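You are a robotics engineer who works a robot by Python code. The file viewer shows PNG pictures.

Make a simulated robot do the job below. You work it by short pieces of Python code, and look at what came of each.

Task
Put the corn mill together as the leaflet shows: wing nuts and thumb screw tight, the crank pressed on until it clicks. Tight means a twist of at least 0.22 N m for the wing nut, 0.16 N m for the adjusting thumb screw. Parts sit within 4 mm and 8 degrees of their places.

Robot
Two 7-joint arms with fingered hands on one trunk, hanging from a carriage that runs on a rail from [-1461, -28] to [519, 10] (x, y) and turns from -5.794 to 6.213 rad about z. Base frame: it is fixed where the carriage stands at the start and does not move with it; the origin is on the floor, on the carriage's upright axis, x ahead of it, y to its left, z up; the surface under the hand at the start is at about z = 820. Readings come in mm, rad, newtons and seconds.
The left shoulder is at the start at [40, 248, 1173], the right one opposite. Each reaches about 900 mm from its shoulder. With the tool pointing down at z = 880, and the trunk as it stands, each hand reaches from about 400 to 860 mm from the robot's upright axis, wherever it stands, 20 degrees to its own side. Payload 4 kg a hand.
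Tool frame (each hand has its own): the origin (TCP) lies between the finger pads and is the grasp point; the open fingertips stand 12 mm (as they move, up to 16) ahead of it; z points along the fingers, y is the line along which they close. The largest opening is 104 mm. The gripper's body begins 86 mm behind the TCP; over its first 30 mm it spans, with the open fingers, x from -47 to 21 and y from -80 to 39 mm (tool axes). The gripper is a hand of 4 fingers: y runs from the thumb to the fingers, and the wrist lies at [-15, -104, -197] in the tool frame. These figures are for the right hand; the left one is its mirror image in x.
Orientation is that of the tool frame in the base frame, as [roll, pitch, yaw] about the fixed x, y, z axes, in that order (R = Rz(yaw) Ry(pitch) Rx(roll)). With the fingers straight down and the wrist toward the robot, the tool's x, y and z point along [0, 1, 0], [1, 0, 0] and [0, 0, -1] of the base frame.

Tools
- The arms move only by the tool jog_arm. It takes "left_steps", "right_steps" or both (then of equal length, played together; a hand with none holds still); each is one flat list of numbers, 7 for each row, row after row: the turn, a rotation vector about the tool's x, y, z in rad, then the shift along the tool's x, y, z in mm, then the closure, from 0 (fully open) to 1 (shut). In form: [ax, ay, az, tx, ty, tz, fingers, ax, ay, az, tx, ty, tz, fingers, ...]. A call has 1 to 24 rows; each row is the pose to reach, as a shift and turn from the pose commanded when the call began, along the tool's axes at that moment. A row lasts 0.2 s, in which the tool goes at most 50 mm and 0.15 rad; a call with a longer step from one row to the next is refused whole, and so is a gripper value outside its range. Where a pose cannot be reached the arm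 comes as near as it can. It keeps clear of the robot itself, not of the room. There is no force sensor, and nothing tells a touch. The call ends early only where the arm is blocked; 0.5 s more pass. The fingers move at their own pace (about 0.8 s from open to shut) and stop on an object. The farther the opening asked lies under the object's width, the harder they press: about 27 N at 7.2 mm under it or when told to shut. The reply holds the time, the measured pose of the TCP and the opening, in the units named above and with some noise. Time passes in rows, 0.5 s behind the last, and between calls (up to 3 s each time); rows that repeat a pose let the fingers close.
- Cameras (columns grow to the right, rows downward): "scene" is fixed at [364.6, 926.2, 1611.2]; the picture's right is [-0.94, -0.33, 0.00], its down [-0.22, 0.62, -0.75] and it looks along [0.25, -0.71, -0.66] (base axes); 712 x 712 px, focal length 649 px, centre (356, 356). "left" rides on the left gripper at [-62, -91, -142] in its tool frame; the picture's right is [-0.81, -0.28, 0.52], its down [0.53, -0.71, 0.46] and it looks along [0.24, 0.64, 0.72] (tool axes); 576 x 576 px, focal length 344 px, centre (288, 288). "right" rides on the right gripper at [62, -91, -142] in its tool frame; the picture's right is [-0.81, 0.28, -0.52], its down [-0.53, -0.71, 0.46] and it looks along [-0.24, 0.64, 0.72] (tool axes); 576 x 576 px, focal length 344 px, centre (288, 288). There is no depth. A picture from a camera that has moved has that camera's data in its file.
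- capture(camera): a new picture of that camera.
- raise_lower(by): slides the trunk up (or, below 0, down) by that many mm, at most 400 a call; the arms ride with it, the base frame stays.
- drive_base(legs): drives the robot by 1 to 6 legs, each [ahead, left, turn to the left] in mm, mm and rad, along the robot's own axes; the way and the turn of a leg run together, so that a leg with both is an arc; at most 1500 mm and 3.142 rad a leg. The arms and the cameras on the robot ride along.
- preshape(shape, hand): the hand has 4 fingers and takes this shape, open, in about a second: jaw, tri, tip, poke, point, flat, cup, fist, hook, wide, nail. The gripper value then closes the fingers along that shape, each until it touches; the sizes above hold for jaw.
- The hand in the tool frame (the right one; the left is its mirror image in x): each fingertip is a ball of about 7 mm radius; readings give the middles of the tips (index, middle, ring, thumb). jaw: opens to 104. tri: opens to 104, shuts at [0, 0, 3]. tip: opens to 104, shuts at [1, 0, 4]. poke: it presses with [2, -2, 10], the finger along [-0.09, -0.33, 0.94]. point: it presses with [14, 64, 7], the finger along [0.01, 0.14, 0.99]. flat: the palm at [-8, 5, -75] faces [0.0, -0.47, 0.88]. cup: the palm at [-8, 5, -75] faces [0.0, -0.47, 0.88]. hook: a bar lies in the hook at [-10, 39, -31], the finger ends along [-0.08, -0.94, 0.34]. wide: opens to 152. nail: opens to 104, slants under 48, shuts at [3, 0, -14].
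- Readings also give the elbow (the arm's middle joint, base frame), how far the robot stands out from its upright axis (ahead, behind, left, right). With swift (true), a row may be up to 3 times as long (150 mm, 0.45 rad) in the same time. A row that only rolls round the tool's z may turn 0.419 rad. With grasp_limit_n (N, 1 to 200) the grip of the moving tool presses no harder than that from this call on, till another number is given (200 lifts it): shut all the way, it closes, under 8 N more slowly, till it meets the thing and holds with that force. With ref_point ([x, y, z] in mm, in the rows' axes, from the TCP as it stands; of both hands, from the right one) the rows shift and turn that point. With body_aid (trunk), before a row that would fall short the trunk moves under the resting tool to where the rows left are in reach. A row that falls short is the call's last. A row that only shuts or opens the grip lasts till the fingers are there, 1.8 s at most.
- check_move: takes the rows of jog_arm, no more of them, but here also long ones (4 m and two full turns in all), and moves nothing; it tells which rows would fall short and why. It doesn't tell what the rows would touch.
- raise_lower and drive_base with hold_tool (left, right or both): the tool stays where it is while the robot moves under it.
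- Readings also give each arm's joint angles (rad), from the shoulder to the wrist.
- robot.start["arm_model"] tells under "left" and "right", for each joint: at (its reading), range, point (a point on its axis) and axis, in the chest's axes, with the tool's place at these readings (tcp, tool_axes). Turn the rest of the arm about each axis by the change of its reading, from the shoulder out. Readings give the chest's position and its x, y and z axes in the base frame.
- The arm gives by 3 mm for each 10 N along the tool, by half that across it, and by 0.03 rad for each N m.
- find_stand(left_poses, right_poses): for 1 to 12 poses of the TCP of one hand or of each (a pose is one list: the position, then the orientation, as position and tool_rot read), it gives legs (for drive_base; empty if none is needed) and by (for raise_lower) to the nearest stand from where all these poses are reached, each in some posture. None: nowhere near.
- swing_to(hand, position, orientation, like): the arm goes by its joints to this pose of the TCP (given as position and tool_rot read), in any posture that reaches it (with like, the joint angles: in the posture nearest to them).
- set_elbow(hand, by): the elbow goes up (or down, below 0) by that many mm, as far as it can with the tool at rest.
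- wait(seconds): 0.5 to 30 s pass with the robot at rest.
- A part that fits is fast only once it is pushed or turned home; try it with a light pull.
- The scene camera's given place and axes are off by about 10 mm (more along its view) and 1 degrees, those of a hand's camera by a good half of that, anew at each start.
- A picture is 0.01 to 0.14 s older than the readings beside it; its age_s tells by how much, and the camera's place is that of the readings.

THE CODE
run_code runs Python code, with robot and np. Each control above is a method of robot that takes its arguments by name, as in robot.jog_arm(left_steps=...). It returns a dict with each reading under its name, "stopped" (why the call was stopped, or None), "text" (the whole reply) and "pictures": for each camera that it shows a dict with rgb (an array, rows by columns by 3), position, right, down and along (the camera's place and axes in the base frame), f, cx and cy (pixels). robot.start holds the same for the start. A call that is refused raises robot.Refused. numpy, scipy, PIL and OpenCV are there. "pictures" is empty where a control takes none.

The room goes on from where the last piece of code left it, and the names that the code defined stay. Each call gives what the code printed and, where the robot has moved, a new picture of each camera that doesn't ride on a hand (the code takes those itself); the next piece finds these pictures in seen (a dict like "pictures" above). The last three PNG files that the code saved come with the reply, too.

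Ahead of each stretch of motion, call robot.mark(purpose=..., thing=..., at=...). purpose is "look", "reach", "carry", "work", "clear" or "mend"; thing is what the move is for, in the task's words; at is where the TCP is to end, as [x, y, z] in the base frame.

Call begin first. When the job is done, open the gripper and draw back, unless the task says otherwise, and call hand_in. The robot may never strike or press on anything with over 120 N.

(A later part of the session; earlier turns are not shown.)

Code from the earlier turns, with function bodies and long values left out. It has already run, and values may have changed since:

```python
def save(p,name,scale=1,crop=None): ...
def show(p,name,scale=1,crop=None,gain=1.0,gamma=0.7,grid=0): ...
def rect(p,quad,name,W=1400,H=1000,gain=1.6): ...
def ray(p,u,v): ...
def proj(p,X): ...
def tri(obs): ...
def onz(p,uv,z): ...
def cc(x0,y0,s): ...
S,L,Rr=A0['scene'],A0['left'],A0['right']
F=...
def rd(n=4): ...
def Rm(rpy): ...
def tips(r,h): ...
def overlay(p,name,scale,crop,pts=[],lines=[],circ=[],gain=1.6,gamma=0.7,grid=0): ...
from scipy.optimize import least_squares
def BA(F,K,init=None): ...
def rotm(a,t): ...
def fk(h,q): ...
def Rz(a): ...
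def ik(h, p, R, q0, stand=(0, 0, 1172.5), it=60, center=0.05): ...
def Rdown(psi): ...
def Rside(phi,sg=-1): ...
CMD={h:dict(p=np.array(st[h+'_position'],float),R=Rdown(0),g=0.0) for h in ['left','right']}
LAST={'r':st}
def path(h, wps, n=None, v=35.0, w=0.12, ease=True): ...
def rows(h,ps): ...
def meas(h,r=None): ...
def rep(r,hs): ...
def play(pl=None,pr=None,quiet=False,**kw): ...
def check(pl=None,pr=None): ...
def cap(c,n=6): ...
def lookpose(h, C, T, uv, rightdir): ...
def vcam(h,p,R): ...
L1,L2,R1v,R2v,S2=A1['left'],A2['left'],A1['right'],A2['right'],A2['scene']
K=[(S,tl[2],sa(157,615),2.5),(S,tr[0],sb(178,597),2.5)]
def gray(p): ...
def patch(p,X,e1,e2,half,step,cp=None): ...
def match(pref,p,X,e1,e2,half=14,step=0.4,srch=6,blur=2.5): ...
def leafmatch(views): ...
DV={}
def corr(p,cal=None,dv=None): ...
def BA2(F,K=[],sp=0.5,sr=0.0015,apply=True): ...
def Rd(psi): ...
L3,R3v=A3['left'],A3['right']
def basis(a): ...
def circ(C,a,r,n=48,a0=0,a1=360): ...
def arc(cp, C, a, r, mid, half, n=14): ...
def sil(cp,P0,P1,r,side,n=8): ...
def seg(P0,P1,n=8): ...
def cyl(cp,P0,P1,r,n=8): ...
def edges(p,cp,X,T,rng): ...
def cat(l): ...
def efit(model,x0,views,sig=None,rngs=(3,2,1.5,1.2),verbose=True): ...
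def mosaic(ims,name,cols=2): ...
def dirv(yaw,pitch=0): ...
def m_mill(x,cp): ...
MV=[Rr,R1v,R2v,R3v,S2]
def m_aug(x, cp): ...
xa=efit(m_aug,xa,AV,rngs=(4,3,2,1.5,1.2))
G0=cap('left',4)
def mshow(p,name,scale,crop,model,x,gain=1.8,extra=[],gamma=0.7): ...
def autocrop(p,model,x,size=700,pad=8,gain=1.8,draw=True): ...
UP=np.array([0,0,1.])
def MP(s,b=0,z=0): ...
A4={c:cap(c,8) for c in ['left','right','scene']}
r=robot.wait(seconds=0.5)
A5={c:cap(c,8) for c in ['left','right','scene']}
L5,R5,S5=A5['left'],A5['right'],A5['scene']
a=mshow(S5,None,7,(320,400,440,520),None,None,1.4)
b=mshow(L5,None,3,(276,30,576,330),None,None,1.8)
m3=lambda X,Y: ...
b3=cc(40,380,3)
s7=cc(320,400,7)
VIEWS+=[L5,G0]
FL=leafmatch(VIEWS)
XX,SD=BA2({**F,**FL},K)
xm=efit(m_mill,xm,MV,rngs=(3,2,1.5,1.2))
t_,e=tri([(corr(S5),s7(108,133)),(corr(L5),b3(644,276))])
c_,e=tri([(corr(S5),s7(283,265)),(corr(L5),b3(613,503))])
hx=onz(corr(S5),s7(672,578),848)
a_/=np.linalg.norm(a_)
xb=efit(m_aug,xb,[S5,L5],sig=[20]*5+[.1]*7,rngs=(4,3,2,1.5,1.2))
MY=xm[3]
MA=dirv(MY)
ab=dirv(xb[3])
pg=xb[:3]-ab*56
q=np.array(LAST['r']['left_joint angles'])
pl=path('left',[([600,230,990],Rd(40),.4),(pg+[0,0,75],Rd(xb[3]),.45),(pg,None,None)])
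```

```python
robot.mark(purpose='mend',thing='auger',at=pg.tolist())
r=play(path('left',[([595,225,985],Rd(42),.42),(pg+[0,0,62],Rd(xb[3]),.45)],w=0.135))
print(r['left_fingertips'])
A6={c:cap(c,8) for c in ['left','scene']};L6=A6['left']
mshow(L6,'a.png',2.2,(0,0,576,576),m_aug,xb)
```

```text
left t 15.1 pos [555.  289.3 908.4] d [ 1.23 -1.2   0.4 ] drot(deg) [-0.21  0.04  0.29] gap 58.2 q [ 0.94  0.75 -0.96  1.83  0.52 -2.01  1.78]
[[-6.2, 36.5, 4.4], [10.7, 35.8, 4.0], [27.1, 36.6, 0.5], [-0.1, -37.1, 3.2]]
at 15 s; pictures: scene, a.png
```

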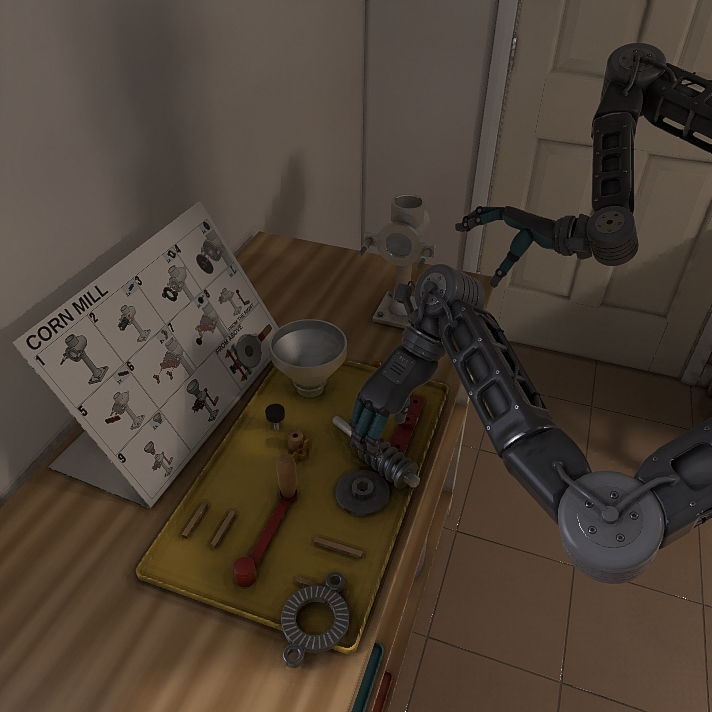

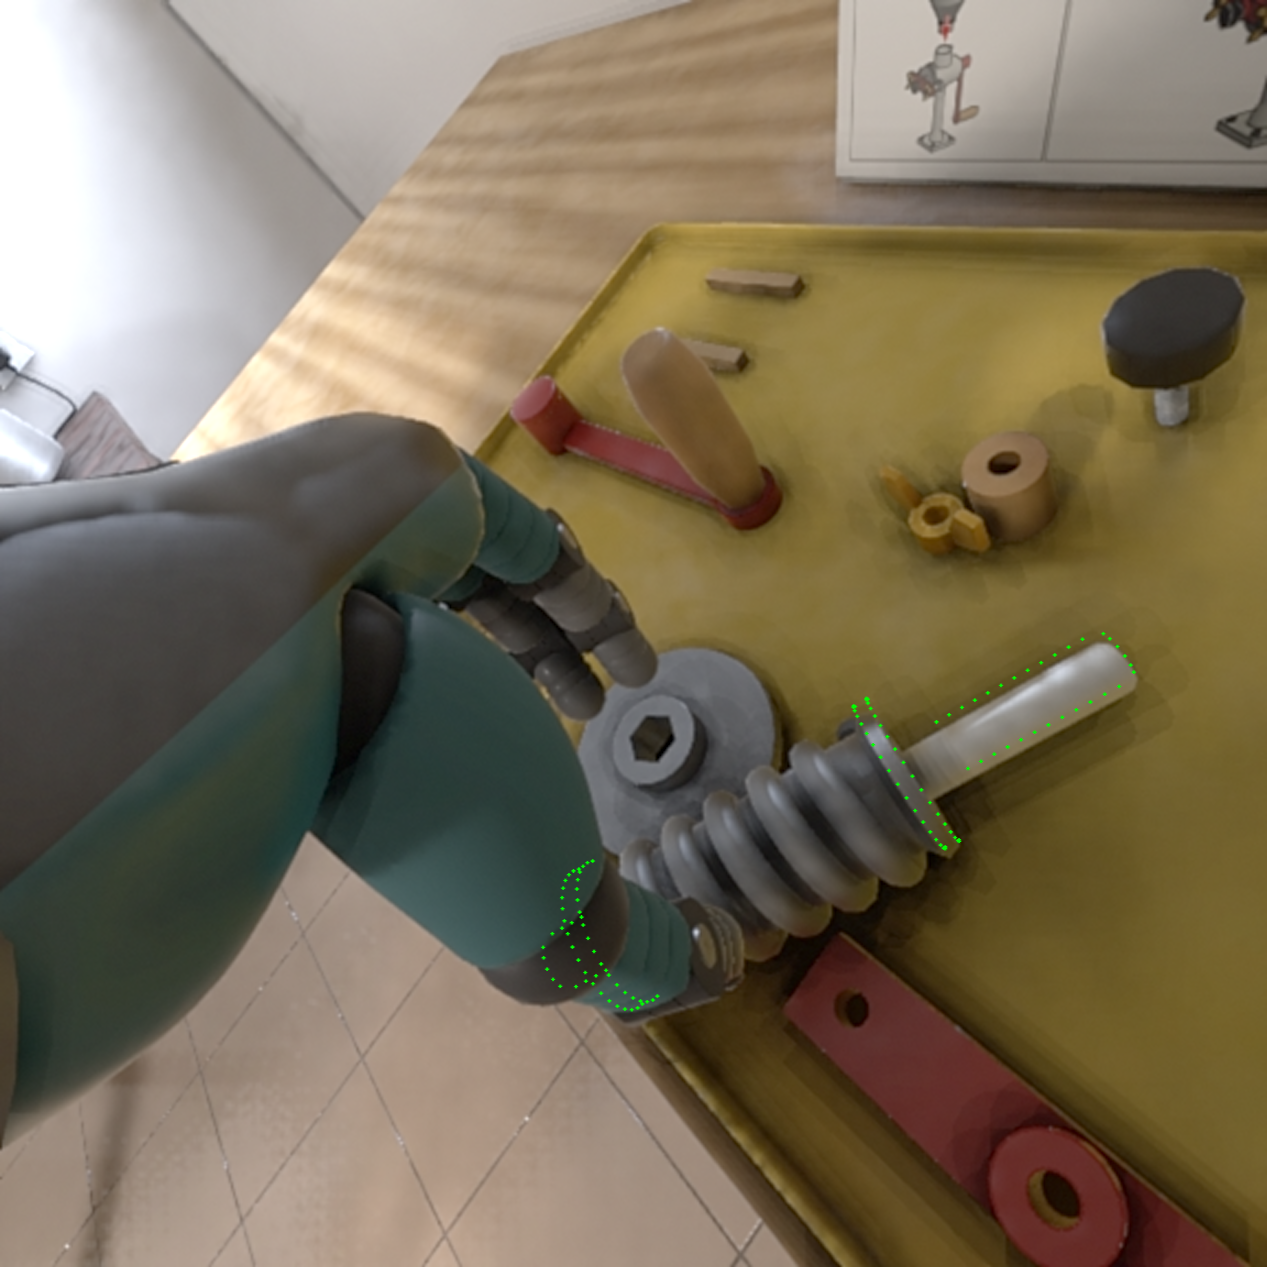

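```python
def cobs(p,C,a,r,uv0=None,rngs=(2.5,1.5,1.2),sr=0.3,n=36):
    cp=corr(p);C=np.array(C,float);a,e1,e2=basis(a)
    if uv0 is not None:
        o,d=ray(cp,*uv0);C=o+d*((C-o)@d)
    v=C-cp['position'];v,f1,f2=basis(v)
    m=lambda x,cp:[circ(C+x[0]*f1+x[1]*f2,a,x[2],n)]
    x=efit(m,[0,0,r],[p],sig=[10,10,sr],rngs=rngs,verbose=False)
    return proj(cp,C+x[0]*f1+x[1]*f2),x[2]
g22=cc(0,0,2.2)
F['yokeA'].append((L6,g22(851,1007)));F['yokeboss'].append((L6,g22(1054,1197)));F['holder'].append((L6,g22(1004,462)))
F['wn1'].append((L6,g22(936,514)));F['tstop'].append((L6,g22(1173,313)));F['hub'].append((L6,g22(535,397)));F['leafBL'].append((L6,g22(837,180)))
F['tstip'].append((L6,g22(1171,416)))
F['disc2']=[(S5,s7(299,603)),(L6,g22(653,738))]
ims=[]
for k,rr in dict(yokeA=4,yokeboss=12,holder=12,disc2=15.5,disc=15.5,tstop=16,hub=12).items():
    X=XX[k] if k in XX else tri([(corr(p),uv) for p,uv in F[k]])[0]
    new=[]
    for p,uv in F[k]:
        u,r_=cobs(p,X,UP,rr,uv,sr=1);new.append((p,u));print(k,p['cam'],np.round(u-uv,1),round(r_,1),end=' | ')
        o,d=ray(corr(p),*u);Xc=o+d*((X-o)@d)
        ims.append(autocrop(p,lambda x,cp:[circ(Xc,UP,r_,24)],None,size=230,pad=5))
    print();F[k+'_c']=new
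mosaic(ims,'a.png',6)
```

```text
yokeA scene [0.5 0.2] 4.0 | yokeA left [0.1 0.1] 3.8 | yokeA left [0.1 0.6] 4.5 | 
yokeboss scene [0.4 0.2] 11.8 | yokeboss left [0.  0.1] 11.9 | yokeboss left [1.1 0.9] 12.4 | 
holder scene [0.2 0.3] 12.1 | holder left [0.2 0.6] 11.9 | holder left [-0.2 -0.1] 12.1 | holder left [0.3 0. ] 12.2 | holder left [-0.4  0.9] 12.0 | 
disc2 scene [0.1 0.2] 16.2 | disc2 left [-0.2  0.3] 16.3 | 
disc scene [0.3 0.1] 16.2 | disc left [0.2 0.5] 16.2 | disc left [ 0.2 -0.1] 16.2 | 
tstop scene [-0.2 -0.1] 15.4 | tstop left [ 0.2 -0.3] 15.2 | tstop left [-0.4 -0.5] 15.3 | tstop left [-1.4 -0.5] 15.3 | 
hub scene [-0.4  0.2] 13.7 | hub left [-0.5  1.5] 13.7 | hub left [-1.2 -0.3] 13.7 | hub left [-1.6  0.3] 13.7 | hub left [-0.3  0.2] 13.6 |
at 15 s; pictures: a.png
```

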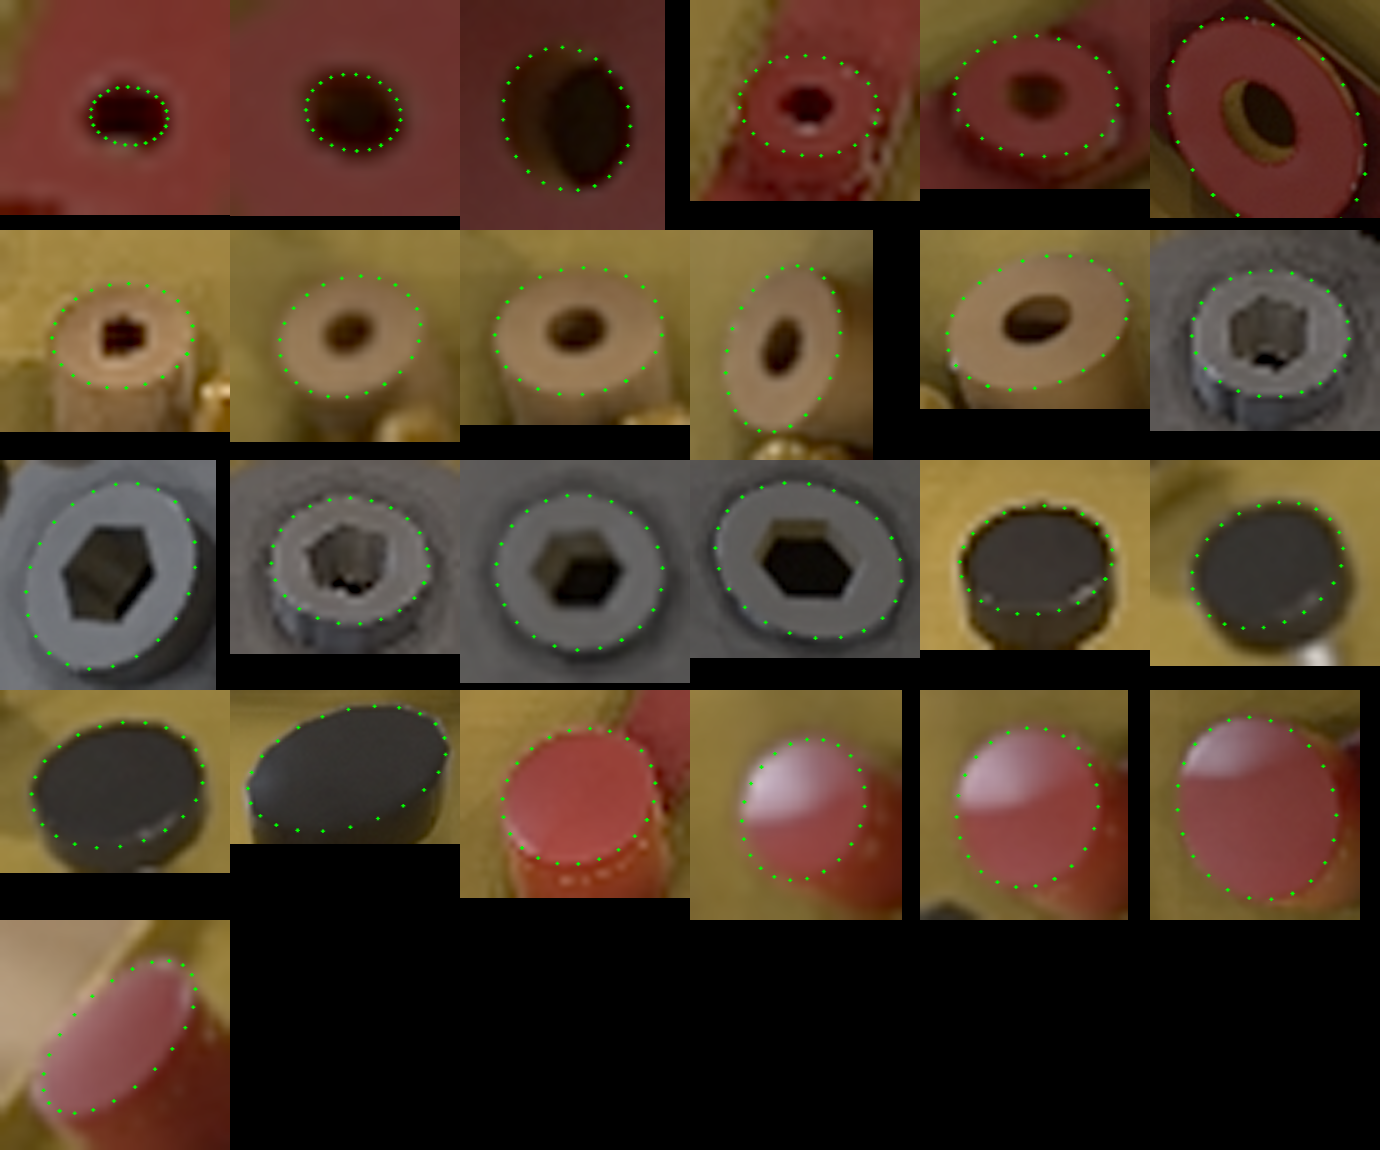

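```python
for k in ['yokeA','yokeboss','holder','disc2','disc','tstop','hub']:
    F.pop(k);F['m_'+k]=F.pop(k+'_c')
VIEWS+=[L6];FL=leafmatch(VIEWS)
XX,SD=BA2({**F,**FL},K)
for k in F: print(k,XX[k],SD[k],[np.round(proj(corr(p),XX[k])-uv,1).tolist() for p,uv in F[k]])
xm=efit(m_mill,xm,MV,rngs=(3,2,1.5,1.2))
def m_aug(x,cp,front=True):
    C=x[:3];a=dirv(x[3],x[4]);r,l,lt,rt,tc,lh,rh,rr=x[5:]
    out=cyl(cp,C-a*(l+12),C-a*(lt-4),rt,12)
    out+=[arc(cp,C-a*l,a,rr,0,95,20),arc(cp,C-a*(l-4),a,rr,0,95,20),arc(cp,C-a*lt,a,rt-.5,0 if (cp['position']-C+a*lt)@a>0 else 180,60,6)]
    if front is True and cp['cam']!='left' or front==2:
        out+=[arc(cp,C,a,r,0,95,20),arc(cp,C-a*tc,a,r,0,95,20)]+cyl(cp,C+a*5,C+a*(lh-2),rh,4)
    return out
xb=efit(m_aug,np.r_[xb[:5],22.5,xb[6:],21],[S5,L5,L6],sig=[20]*5+[.5]*8,rngs=(6,4,3,2,1.5,1.2))
mosaic([autocrop(p,m_aug,xb) for p in [S5,L5,L6]],'a.png')
```

```text
scene [  7.93  -9.36 -19.32] [ 0.73 -3.47  4.01] sd [1.55 1.79 1.73] [1.87 1.8  1.54]
left [10.04 -8.7   7.83] [-4.11  0.95  3.45] sd [1.75 1.56 1.65] [1.01 0.79 1.06]
right [-3.11  6.22  1.12] [ 1.62 -1.24  8.77] sd [2.08 1.94 1.9 ] [1.14 1.42 1.31]
cost 46.36396264249764 n 432
tstip [737.88 276.99 824.82] [0.96 0.76 1.63] [[0.5, 0.3], [-0.5, -0.4], [0.1, 0.0]]
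wn1 [676.31 316.58 835.9 ] [0.75 0.72 1.49] [[0.3, 0.1], [-0.0, -0.1], [-0.4, -0.6], [-0.1, 0.3]]
ear1 [542.65 505.08 843.98] [0.85 0.8  1.72] [[0.2, -0.0], [0.2, 0.2], [-0.2, -0.2]]
handle [660.86 395.65 913.17] [1.07 0.91 1.81] [[-0.2, -0.2], [0.1, 0.3]]
stA [594.29 450.58 829.57] [1.01 0.91 1.91] [[-0.2, -0.1], [0.1, 0.2]]
stB [525.42 449.74 833.71] [0.94 0.9  1.89] [[0.2, 0.1], [-0.1, -0.2]]
augtail [746.75 375.27 847.11] [1.24 1.01 2.  ] [[0.1, 0.2], [-0.1, -0.3]]
aughex [742.01 551.71 850.67] [1.21 0.93 1.91] [[-0.2, -0.2], [0.1, 0.3]]
wn2 [617.33  71.4  830.71] [0.79 0.83 1.85] [[0.1, 0.2], [0.6, 0.6], [-0.4, 0.1]]
studfar [ 696.06   -0.84 1005.98] [0.81 0.82 1.39] [[0.4, 0.4], [0.2, 0.1], [-0.1, -0.4], [-0.2, -0.1], [0.2, 0.1], [0.0, -0.0]]
bolt1 [612.46 -69.99 834.98] [0.93 0.96 1.5 ] [[0.0, -0.0], [0.3, 0.2], [-0.4, -0.1], [0.2, -0.2], [-0.1, 0.2]]
bolt2 [ 613.19 -143.13  836.32] [1.07 1.24 2.31] [[-0.1, -0.4], [-0.2, -0.8], [0.2, 0.6]]
bore [ 643.16  -57.79 1006.02] [0.92 1.21 1.95] [[-0.1, -0.0], [-0.0, 0.1]]
leafTL [ 989.07  476.33 1087.19] [1.29 0.94 1.47] [[-0.3, 0.1], [-0.1, 0.9], [0.2, 0.8], [0.1, -1.6]]
leafBL [839.73 484.21 824.91] [1.   0.75 1.58] [[0.2, 0.1], [-0.5, 0.3], [-0.2, -0.1], [0.3, -0.1], [-0.0, 0.2], [0.3, -0.2]]
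leafTR [ 969.89   56.64 1086.02] [1.14 0.99 1.53] [[-0.2, -0.7], [-0.1, 0.2], [0.1, 0.2], [-0.1, -0.1], [-0.2, 0.2]]
leafBR [822.79  64.35 820.93] [1.34 0.85 1.72] [[-0.3, -0.1], [0.5, 0.2], [-0.7, 0.3], [0.1, -0.1], [0.0, -0.6]]
studnear [ 588.25   -2.58 1006.34] [0.75 0.88 1.37] [[-0.0, 0.1], [-0.3, -0.3], [0.2, 0.1], [0.1, -0.0]]
socket [ 643.04 -106.24 1066.47] [1.02 1.06 1.59] [[0.2, 0.6], [0.1, 0.1], [-0.0, -0.2]]
bolt3 [676.05 -68.75 836.44] [0.99 0.94 1.54] [[0.5, -0.0], [0.0, 0.3], [-0.3, -0.1], [0.0, -0.0]]
bolt4 [ 677.28 -143.32  835.89] [2.15 1.38 2.52] [[0.4, 0.2], [-0.4, -0.1]]
m_yokeA [538.12 251.   834.49] [0.66 0.7  1.43] [[0.1, -0.1], [0.0, 0.2], [0.0, -0.1]]
m_yokeboss [539.39 196.59 843.71] [0.66 0.72 1.46] [[-0.2, -0.1], [0.1, 0.1], [-0.0, -0.0]]
m_holder [692.13 299.89 849.69] [0.65 0.66 1.36] [[0.1, 0.1], [-0.1, -0.1], [0.1, 0.2], [0.0, 0.1], [0.1, -0.2]]
m_disc2 [560.7  350.29 842.27] [0.69 0.73 1.39] [[-0.0, -0.0], [-0.0, 0.0]]
m_disc [561.77 347.67 841.74] [0.71 0.71 1.54] [[-0.0, 0.1], [-0.2, 0.1], [0.1, -0.1]]
m_tstop [737.95 276.66 867.02] [0.67 0.66 1.36] [[0.1, 0.0], [-0.2, -0.1], [-0.0, -0.1], [0.0, 0.1]]
m_hub [658.8  534.95 853.93] [0.8  0.7  1.43] [[-0.1, 0.0], [0.1, -0.2], [-0.0, 0.0], [0.0, -0.1], [-0.3, 0.3]]
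fit [ 643.63  -56.92 1005.96    1.01   53.97    3.34    6.03   30.05   54.54
   24.75   41.97   50.16   61.92   30.     24.86   29.  ] 
 sd [ 0.03  0.03  0.04  0.03  0.03  0.02  0.03  0.06  0.05  0.12  0.08  0.05
  0.06  0.03  0.06 50.  ] med 0.2388696836507144
fit [503.68 312.78 847.62  63.96  -0.01  23.26 103.4  160.56   7.13   5.31
  18.53   9.05  20.27] 
 sd [0.17 0.2  0.23 0.07 0.11 0.17 0.21 0.22 0.03 0.2  0.5  0.19 0.1 ] med 0.18489326420506963
at 15 s; pictures: a.png
```

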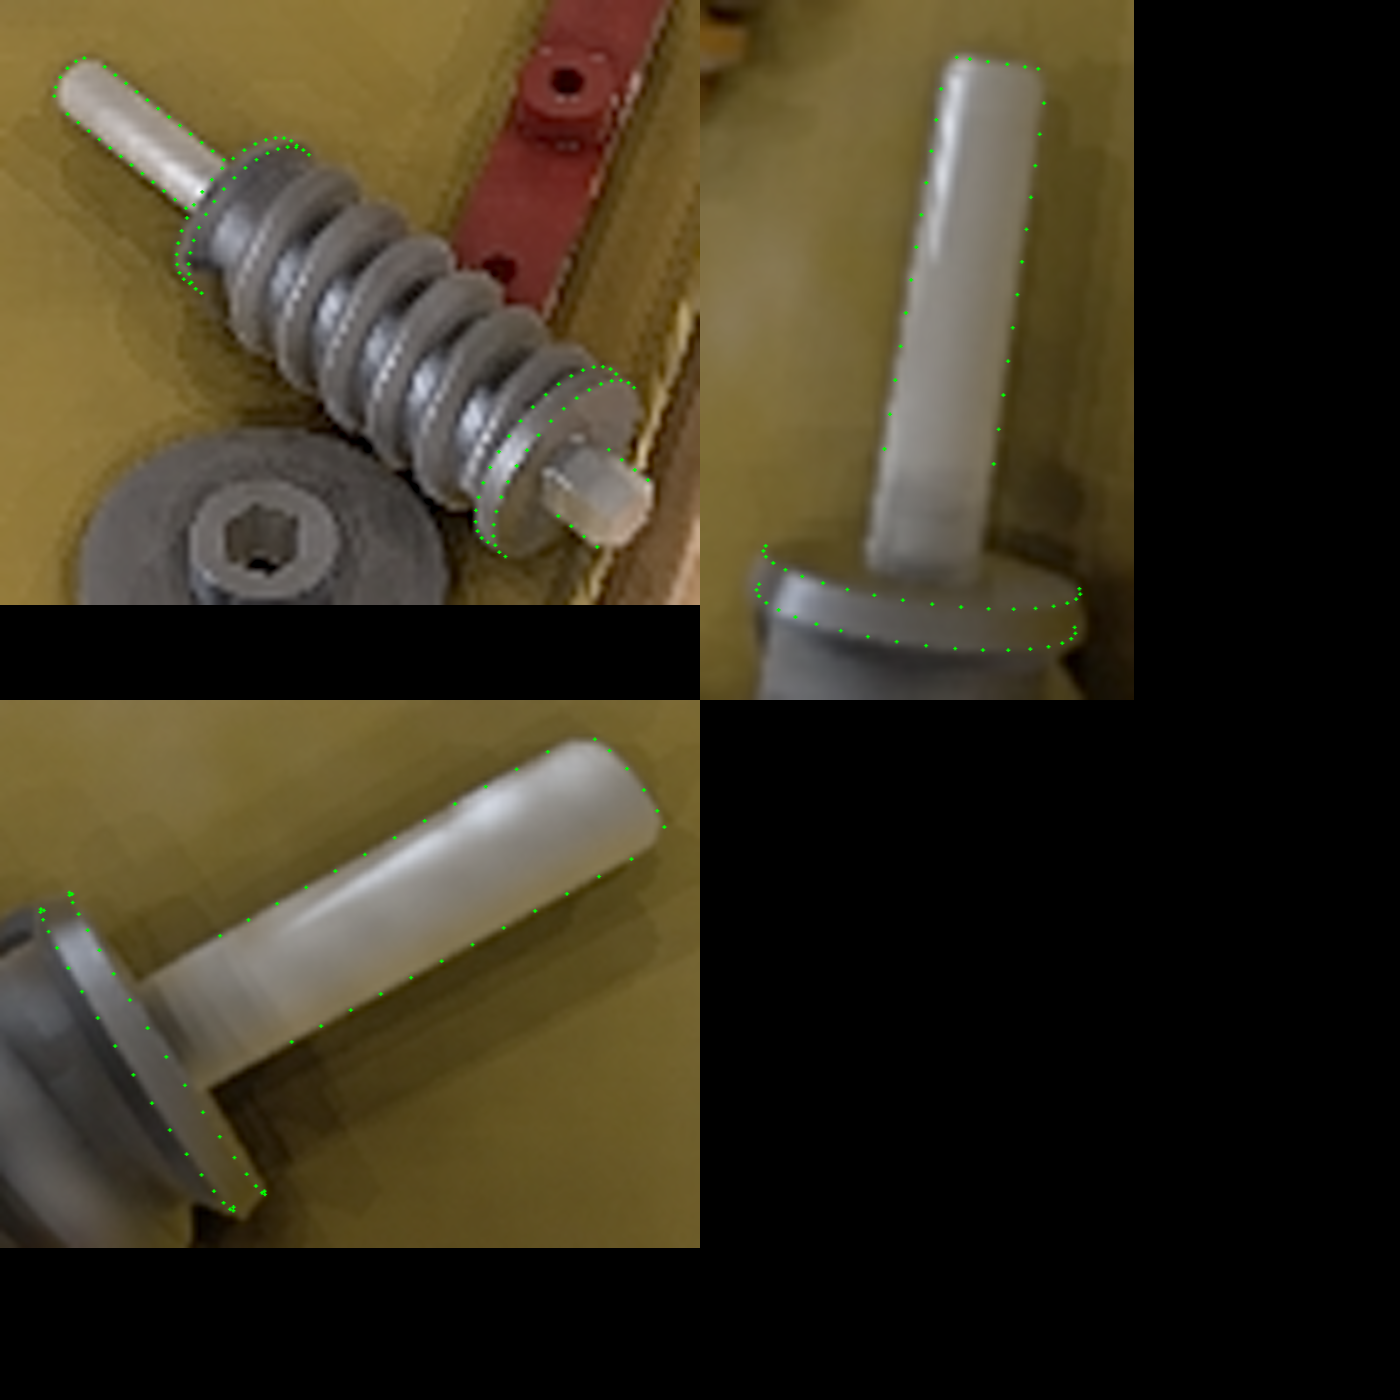

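```python
MC=xm[:3].copy();MY=xm[3];MA=dirv(MY);MB=np.cross(MA,[0,0,1.])
ab=dirv(xb[3]);pg=xb[:3]-ab*56.5;pg[2]=845;pg+=[-0.5,0.6,0];print(pg)
r=play(path('left',[(pg+[0,0,28],Rd(xb[3]),.45),(pg,None,.46)],n=4))
r=play([(pg,CMD['left']['R'],1.0)]);print(r['left_fingertips'])
G2=cap('left',6)
r=play(path('left',[(pg+[0,0,40],None,1)],n=4));print(r['left_fingertips'])
G3=cap('left',6);S6=cap('scene',6)
xg=xb.copy();xg[2]+=40
mosaic([mshow(G2,None,2,(200,100,576,480),m_aug,xb),mshow(G3,None,2,(200,100,576,480),m_aug,xg)],'a.png')
mshow(S6,'b.png',6,(310,370,450,510),m_aug,xg);
```

```text
[553.94 288.58 845.  ]
left t 16.3 pos [553.4 289.  846.8] d [-0.54  0.42  1.8 ] drot(deg) [-0.03  0.01 -0.06] gap 57.0 q [ 0.84  0.74 -1.    1.78  0.44 -1.91  1.82]
left t 17.4 pos [552.9 289.1 846.4] d [-1.04  0.52  1.4 ] drot(deg) [-0.21  0.17 -0.12] gap 39.7 q [ 0.84  0.74 -1.    1.78  0.45 -1.9   1.82]
[[-6.1, 26.3, 3.5], [11.6, 26.0, 3.7], [27.7, 26.2, -0.3], [-0.8, -29.1, 3.4]]
left t 18.7 pos [553.8 287.9 886. ] d [-0.14 -0.68  1.  ] drot(deg) [-0.13  0.07  0.05] gap 33.9 q [ 0.91  0.75 -0.98  1.81  0.49 -1.98  1.8 ]
[[-6.1, 26.3, 3.5], [12.5, 26.3, 4.3], [26.5, 25.6, 0.8], [-1.7, -28.5, 3.1]]
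at 19 s; pictures: scene, a.png, b.png
```

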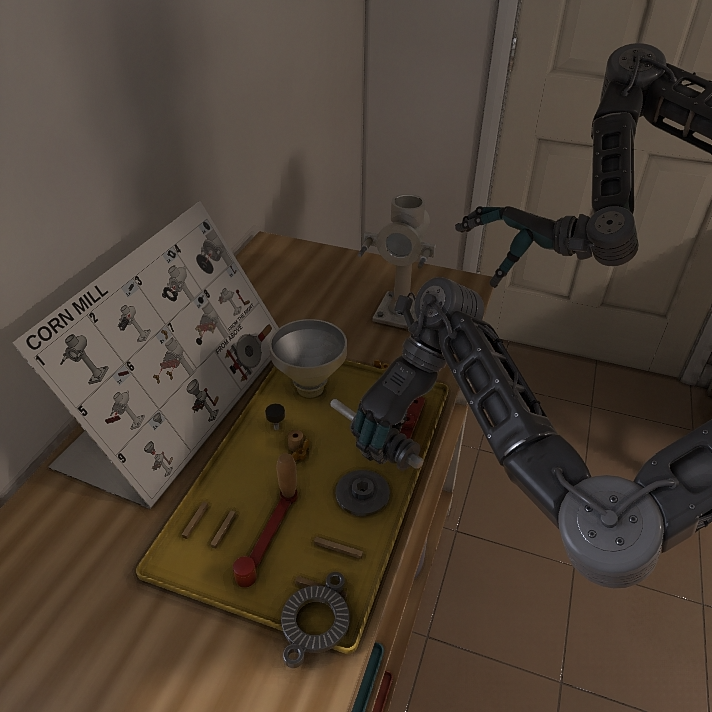

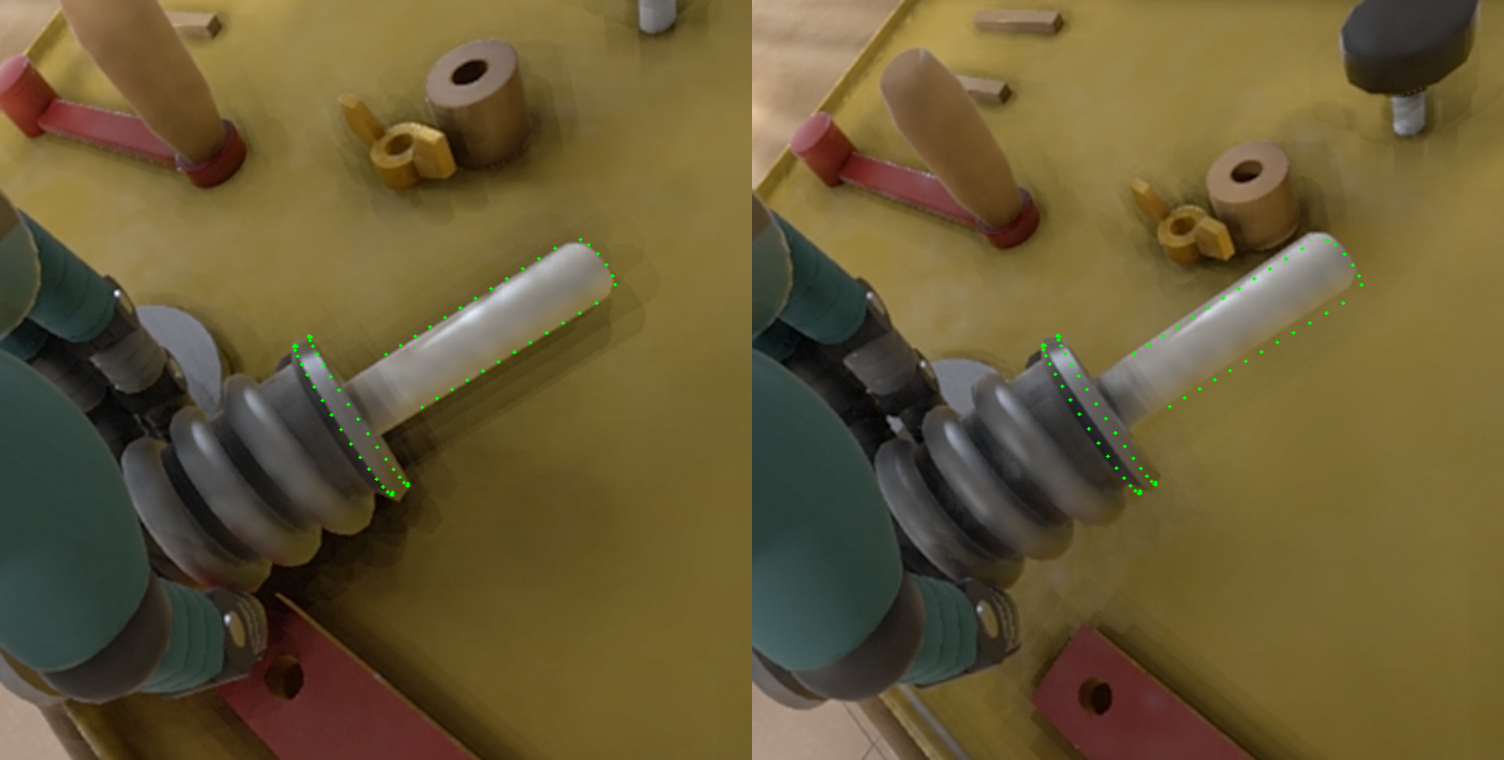

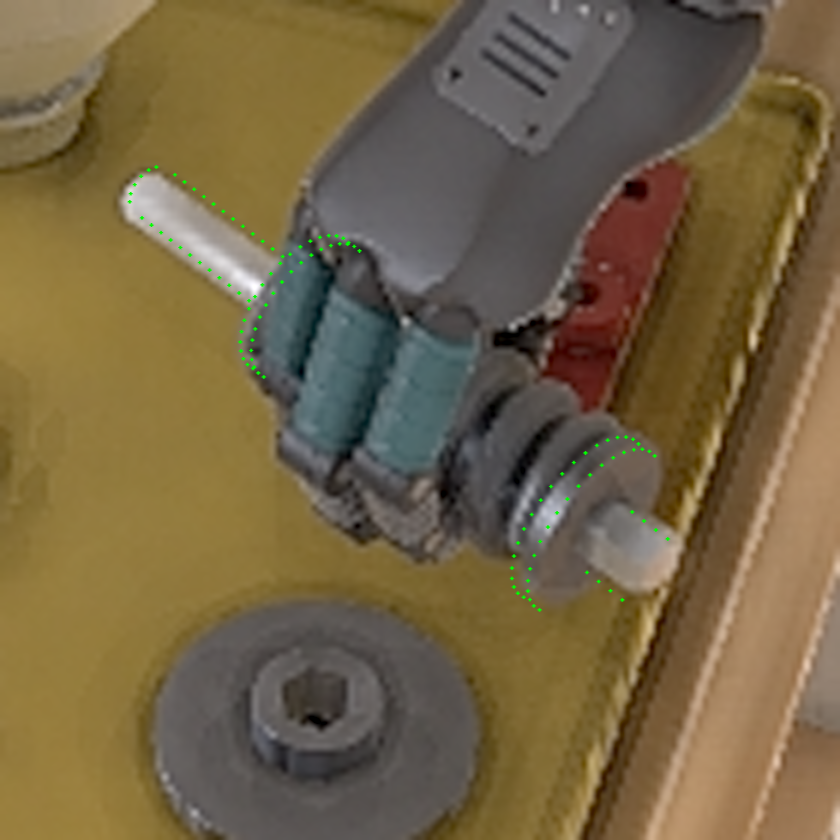

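```python
robot.mark(purpose='carry',thing='auger',at=MP(20).tolist())
pl=path('left',[([562,272,975],Rd(52),1),([615,190,1004],Rd(15),1),(MP(125,0,-2),Rd(MY-1),1)],v=30,w=0.1)
print(len(pl))
r=play(pl);print(r['left_fingertips'])
A7={c:cap(c,8) for c in ['left','right','scene']}
show(A7['left'],'a.png',2,gain=1.6);show(A7['right'],'b.png',3.5,(0,150,330,400),gain=1.6)
```

```text
16
left t 22.7 pos [ 639.2   67.5 1003.6] d [-2.22 -0.56 -0.36] drot(deg) [-0.23  0.09 -0.06] gap 33.1 q [ 1.25  0.41 -1.06  1.56  0.72 -1.55  0.93]
[[-6.5, 24.7, 3.9], [10.9, 25.6, 4.1], [28.7, 26.0, 0.2], [0.7, -29.1, 2.5]]
at 23 s; pictures: scene, a.png, b.png
```

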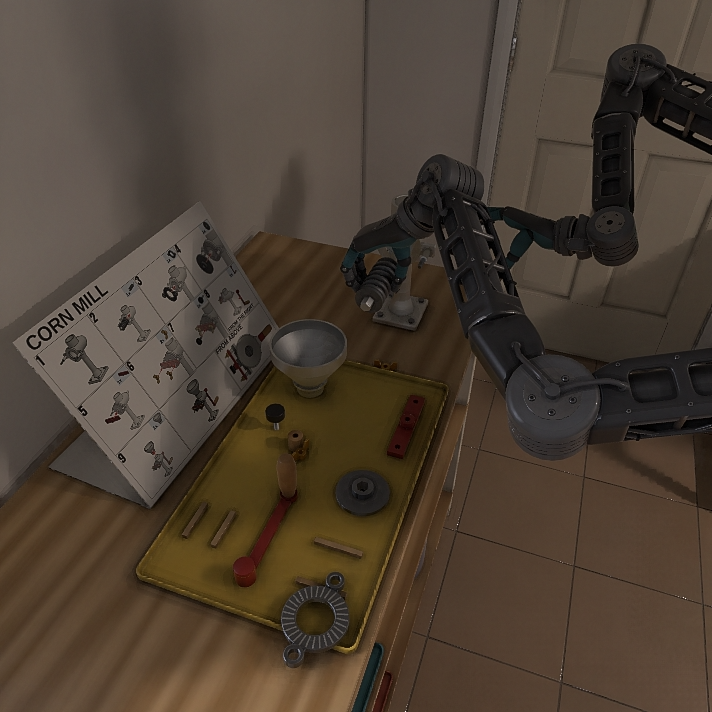

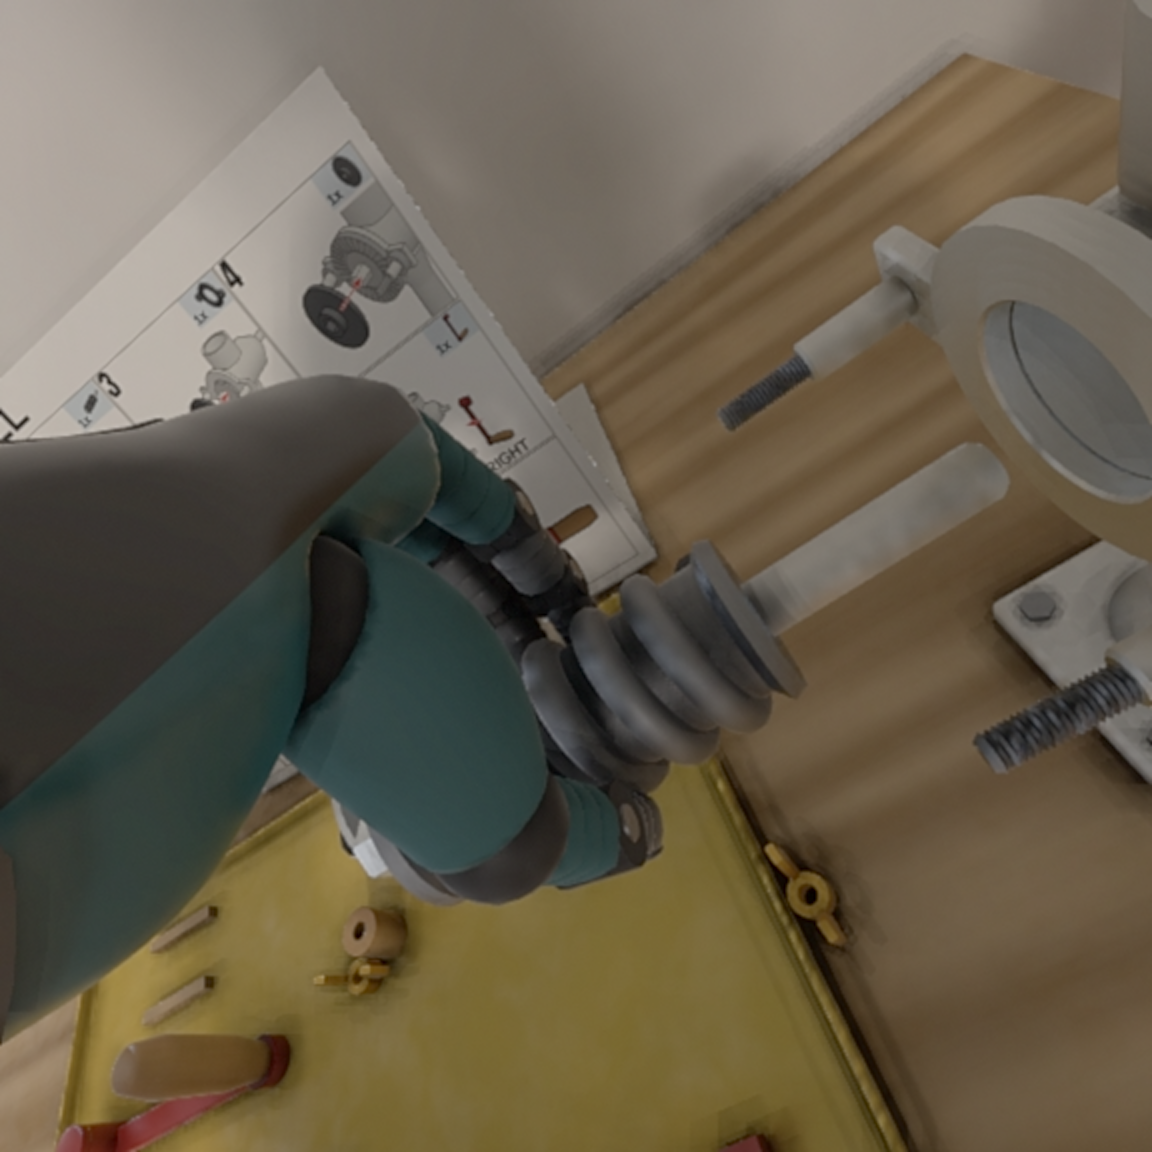

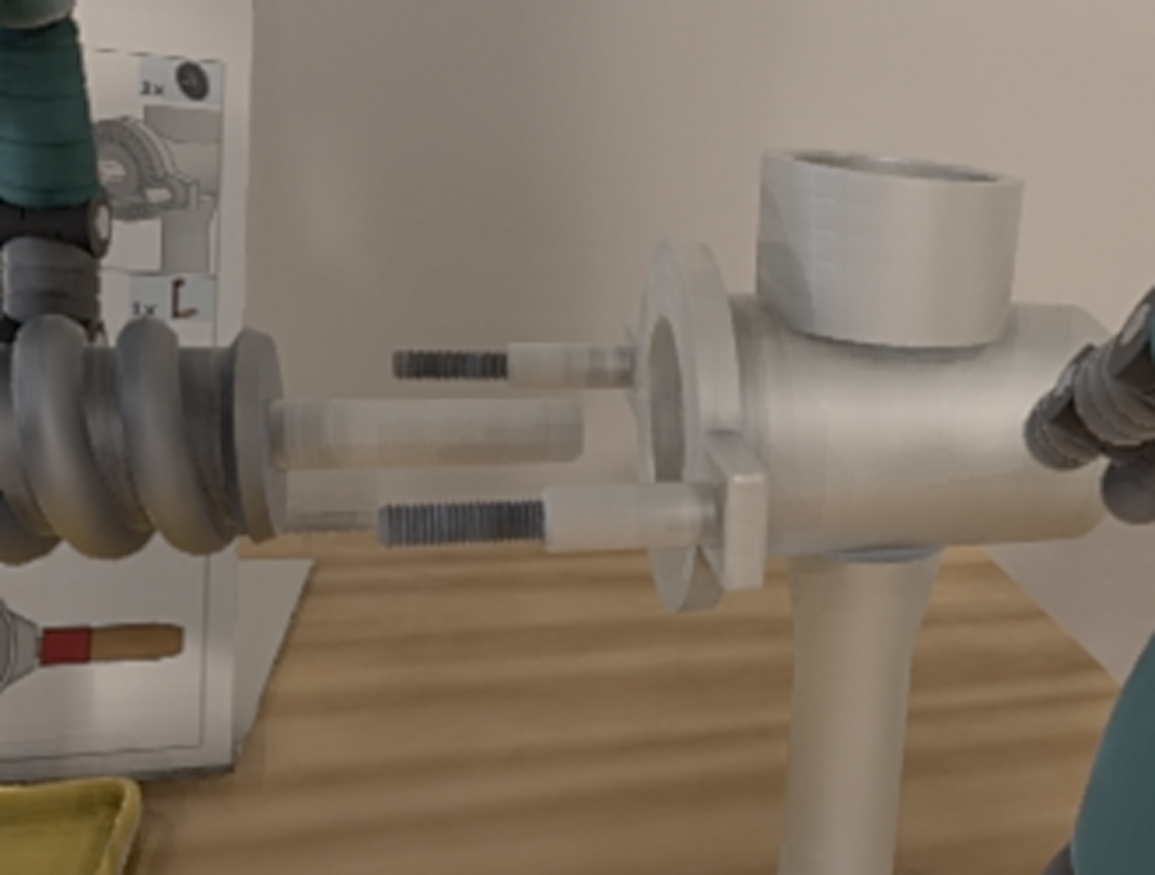

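```python
def regview(p,model=None,x=None,sp=1.0,sr=0.002,rngs=(4,2.5,1.5,1.2),verbose=True):
    model=model or m_mill;x=xm if x is None else x
    dv=DV.get(id(p),np.zeros(6)).copy();sg=np.r_[[sr]*3,[sp]*3]
    for rng in rngs:
        cp=corr(p,dv=dv);X,T=cat(model(x,cp));e=edges(p,cp,X,T,rng)
        o=least_squares(lambda d:np.r_[((proj(corr(p,dv=d*sg),X)-e[0])*e[1]).sum(1)*e[2]/0.5,d],dv/sg,loss='cauchy',f_scale=1.2);dv=o.x*sg
    DV[id(p)]=dv;KEEP.append(p)
    if verbose: print('reg',p['cam'],dv[:3]*1000,dv[3:],'med',np.median(np.abs(o.fun[o.fun!=0]))*.5)
KEEP=[]
L7,R7,S7=A7['left'],A7['right'],A7['scene']
regview(L7);regview(R7)
def inmill(X): X=np.asarray(X)-MC;return np.array([X@MA,X@MB,X[2]])
p_,R_=meas('left')
xc=np.r_[p_+dirv(1)*56.5+[0,0,1],1,0,xb[5:]]
m_aug2=lambda x,cp:m_aug(x,cp,cp['cam']=='scene')
xc=efit(m_aug2,xc,[L7,R7,S7],sig=[20]*5+[.2]*8,rngs=(8,5,3,2,1.5,1.2))
a_=dirv(xc[3],xc[4]);print('front',inmill(xc[:3]),'rear',inmill(xc[:3]-a_*103),'tip',inmill(xc[:3]-a_*160.5))
both=lambda x,cp:m_aug2(x,cp)+m_mill(xm,cp)
mosaic([mshow(L7,None,2.6,(260,80,576,420),both,xc),mshow(R7,None,3,(0,180,300,340),both,xc)],'a.png')
```

```text
reg left [ 2.71 14.01  4.96] [-1.5   0.12 -0.85] med 0.3229778325613974
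reg right [ 0.84 -0.23 -1.9 ] [ 0.2  -0.74 -0.2 ] med 0.18538809156948666
fit [ 635.66  122.23 1008.11    1.36    0.58   23.31  102.99  160.57    7.06
    5.25   18.53    8.56   18.91] 
 sd [0.18 0.2  0.24 0.08 0.1  0.15 0.2  0.2  0.03 0.2  0.2  0.28 0.12] med 0.27835473064030886
front [179.27  -4.8    2.14] rear [76.27 -4.18  1.1 ] tip [18.78 -3.83  0.52]
at 23 s; pictures: a.png
```

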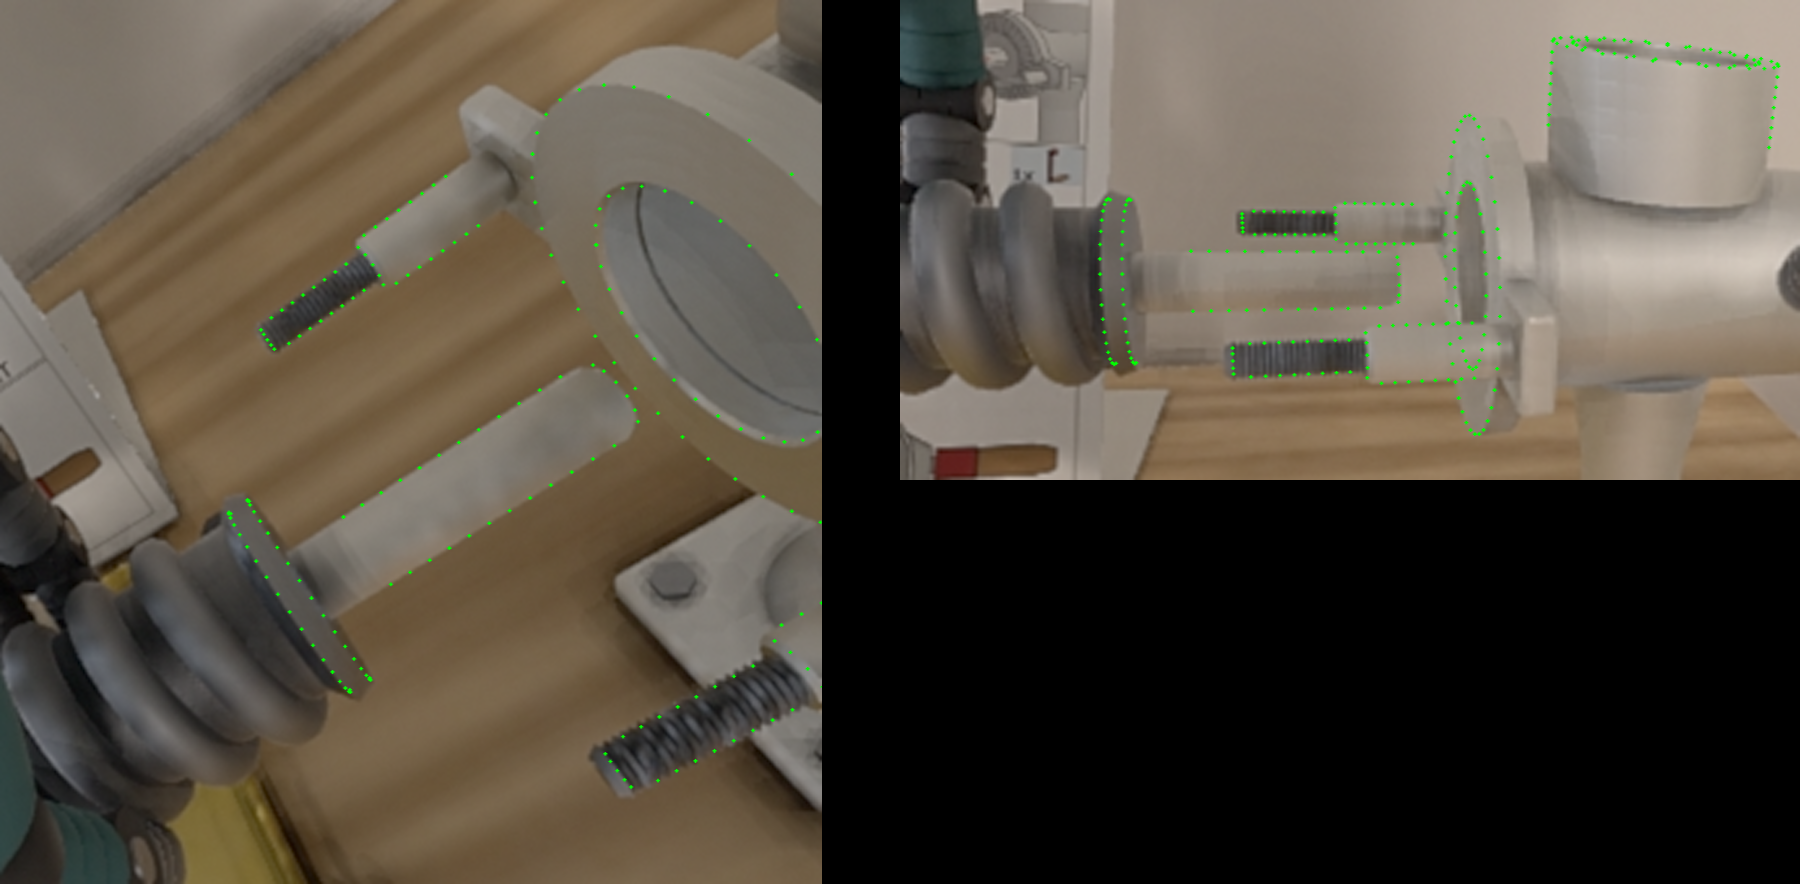

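```python
def rob(r,c=1.5): return np.sign(r)*c*np.sqrt(np.log1p((r/c)**2))
def jfit(model,x0,views,sig,free=None,sp=0.8,sr=0.002,rngs=(3,2,1.5,1.2),se=0.5,verbose=True,keep=True):
    # model parameters and the pose errors of the views in free, together
    free=[p for p in views if p['cam']!='scene'] if free is None else free
    x0=np.array(x0,float);sig=np.array(sig,float);nx=len(x0);sg=np.r_[[sr]*3,[sp]*3]
    z=np.r_[np.zeros(nx),np.concatenate([DV.get(id(p),np.zeros(6))/sg for p in free]) if free else []]
    fi={id(p):i for i,p in enumerate(free)}
    def cams(z): return [corr(p,dv=z[nx+6*fi[id(p)]:nx+6*fi[id(p)]+6]*sg) if id(p) in fi else corr(p) for p in views]
    for rng in rngs:
        E=[edges(p,cp,*cat(model(x0+z[:nx]*sig,cp)),rng) for p,cp in zip(views,cams(z))]
        def res(z):
            x=x0+z[:nx]*sig
            return np.concatenate([rob(((proj(cp,cat(model(x,cp))[0])-e[0])*e[1]).sum(1)/se)*e[2] for cp,e in zip(cams(z),E)]+[z])
        o=least_squares(res,z,max_nfev=15);z=o.x
    x=x0+z[:nx]*sig;sd=np.sqrt(np.diag(np.linalg.inv(o.jac.T@o.jac)))[:nx]*sig
    for p in free:
        d=z[nx+6*fi[id(p)]:nx+6*fi[id(p)]+6]*sg
        if keep: DV[id(p)]=d;KEEP.append(p)
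        if verbose: print('  dv',p['cam'],d[:3]*1000,d[3:])
    if verbose and nx: print('fit',x,'\n sd',sd)
    return x
def regview(p,model=None,**kw):
    model=model or (lambda x,cp:m_mill(xm,cp))
    jfit(model,[],[p],[],**kw)
DV.pop(id(L7));DV.pop(id(R7))
xm2=xm.copy();xm2[5]=3.6;xm2[8]=55.8
xm2=jfit(m_mill,xm2,[Rr,R1v,R2v,R3v,S2,L5,L7,R7],[3,3,3,1,.5,.3,.3,.5,.3]+[1]*7,rngs=(3,2,1.2))
xm=xm2;MC=xm[:3].copy();MY=xm[3];MA=dirv(MY);MB=np.cross(MA,[0,0,1.])
xc=efit(m_aug2,xc,[L7,R7,S7],sig=[20]*5+[.2]*8,rngs=(3,2,1.5,1.2))
a_=dirv(xc[3],xc[4]);print('front',inmill(xc[:3]),'rear',inmill(xc[:3]-a_*103),'tip',inmill(xc[:3]-a_*160.5))
mosaic([mshow(L7,None,2.6,(260,80,576,420),both,xc),mshow(R7,None,3,(0,180,300,340),both,xc)],'a.png')
```

```text
dv right [-0.46  1.52  1.6 ] [-0.67  0.32 -0.32]
  dv right [-2.2  -2.27 -0.01] [-0.1  -0.59 -0.79]
  dv right [ 0.37 -0.35 -2.51] [ 0.18  0.35 -0.71]
  dv right [ 0.29 -0.04  1.15] [ 0.37  1.2  -0.08]
  dv left [1.47 0.18 1.29] [ 0.85 -0.53  0.85]
  dv left [-0.67  0.37  0.66] [ 0.61  1.05 -0.86]
  dv right [ 1.67  0.94 -1.75] [-0.19  0.15 -0.36]
fit [ 643.21  -56.81 1005.44    1.12   54.07    3.34    6.04   30.23   54.89
   25.04   41.98   50.1    61.8    29.99   24.51   29.  ] 
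 sd [0.13 0.34 0.25 0.05 0.07 0.02 0.03 0.07 0.08 0.08 0.08 0.08 0.11 0.05
 0.07 1.  ]
fit [ 635.37  122.   1007.94    1.22    0.71   23.24  102.82  160.6     7.05
    5.19   18.53    8.6    18.77] 
 sd [0.16 0.18 0.23 0.07 0.1  0.14 0.18 0.17 0.03 0.19 0.2  0.17 0.12] med 0.20431980372010178
front [178.93  -4.33   2.5 ] rear [75.94 -4.15  1.22] tip [18.44 -4.05  0.51]
at 23 s; pictures: a.png
```

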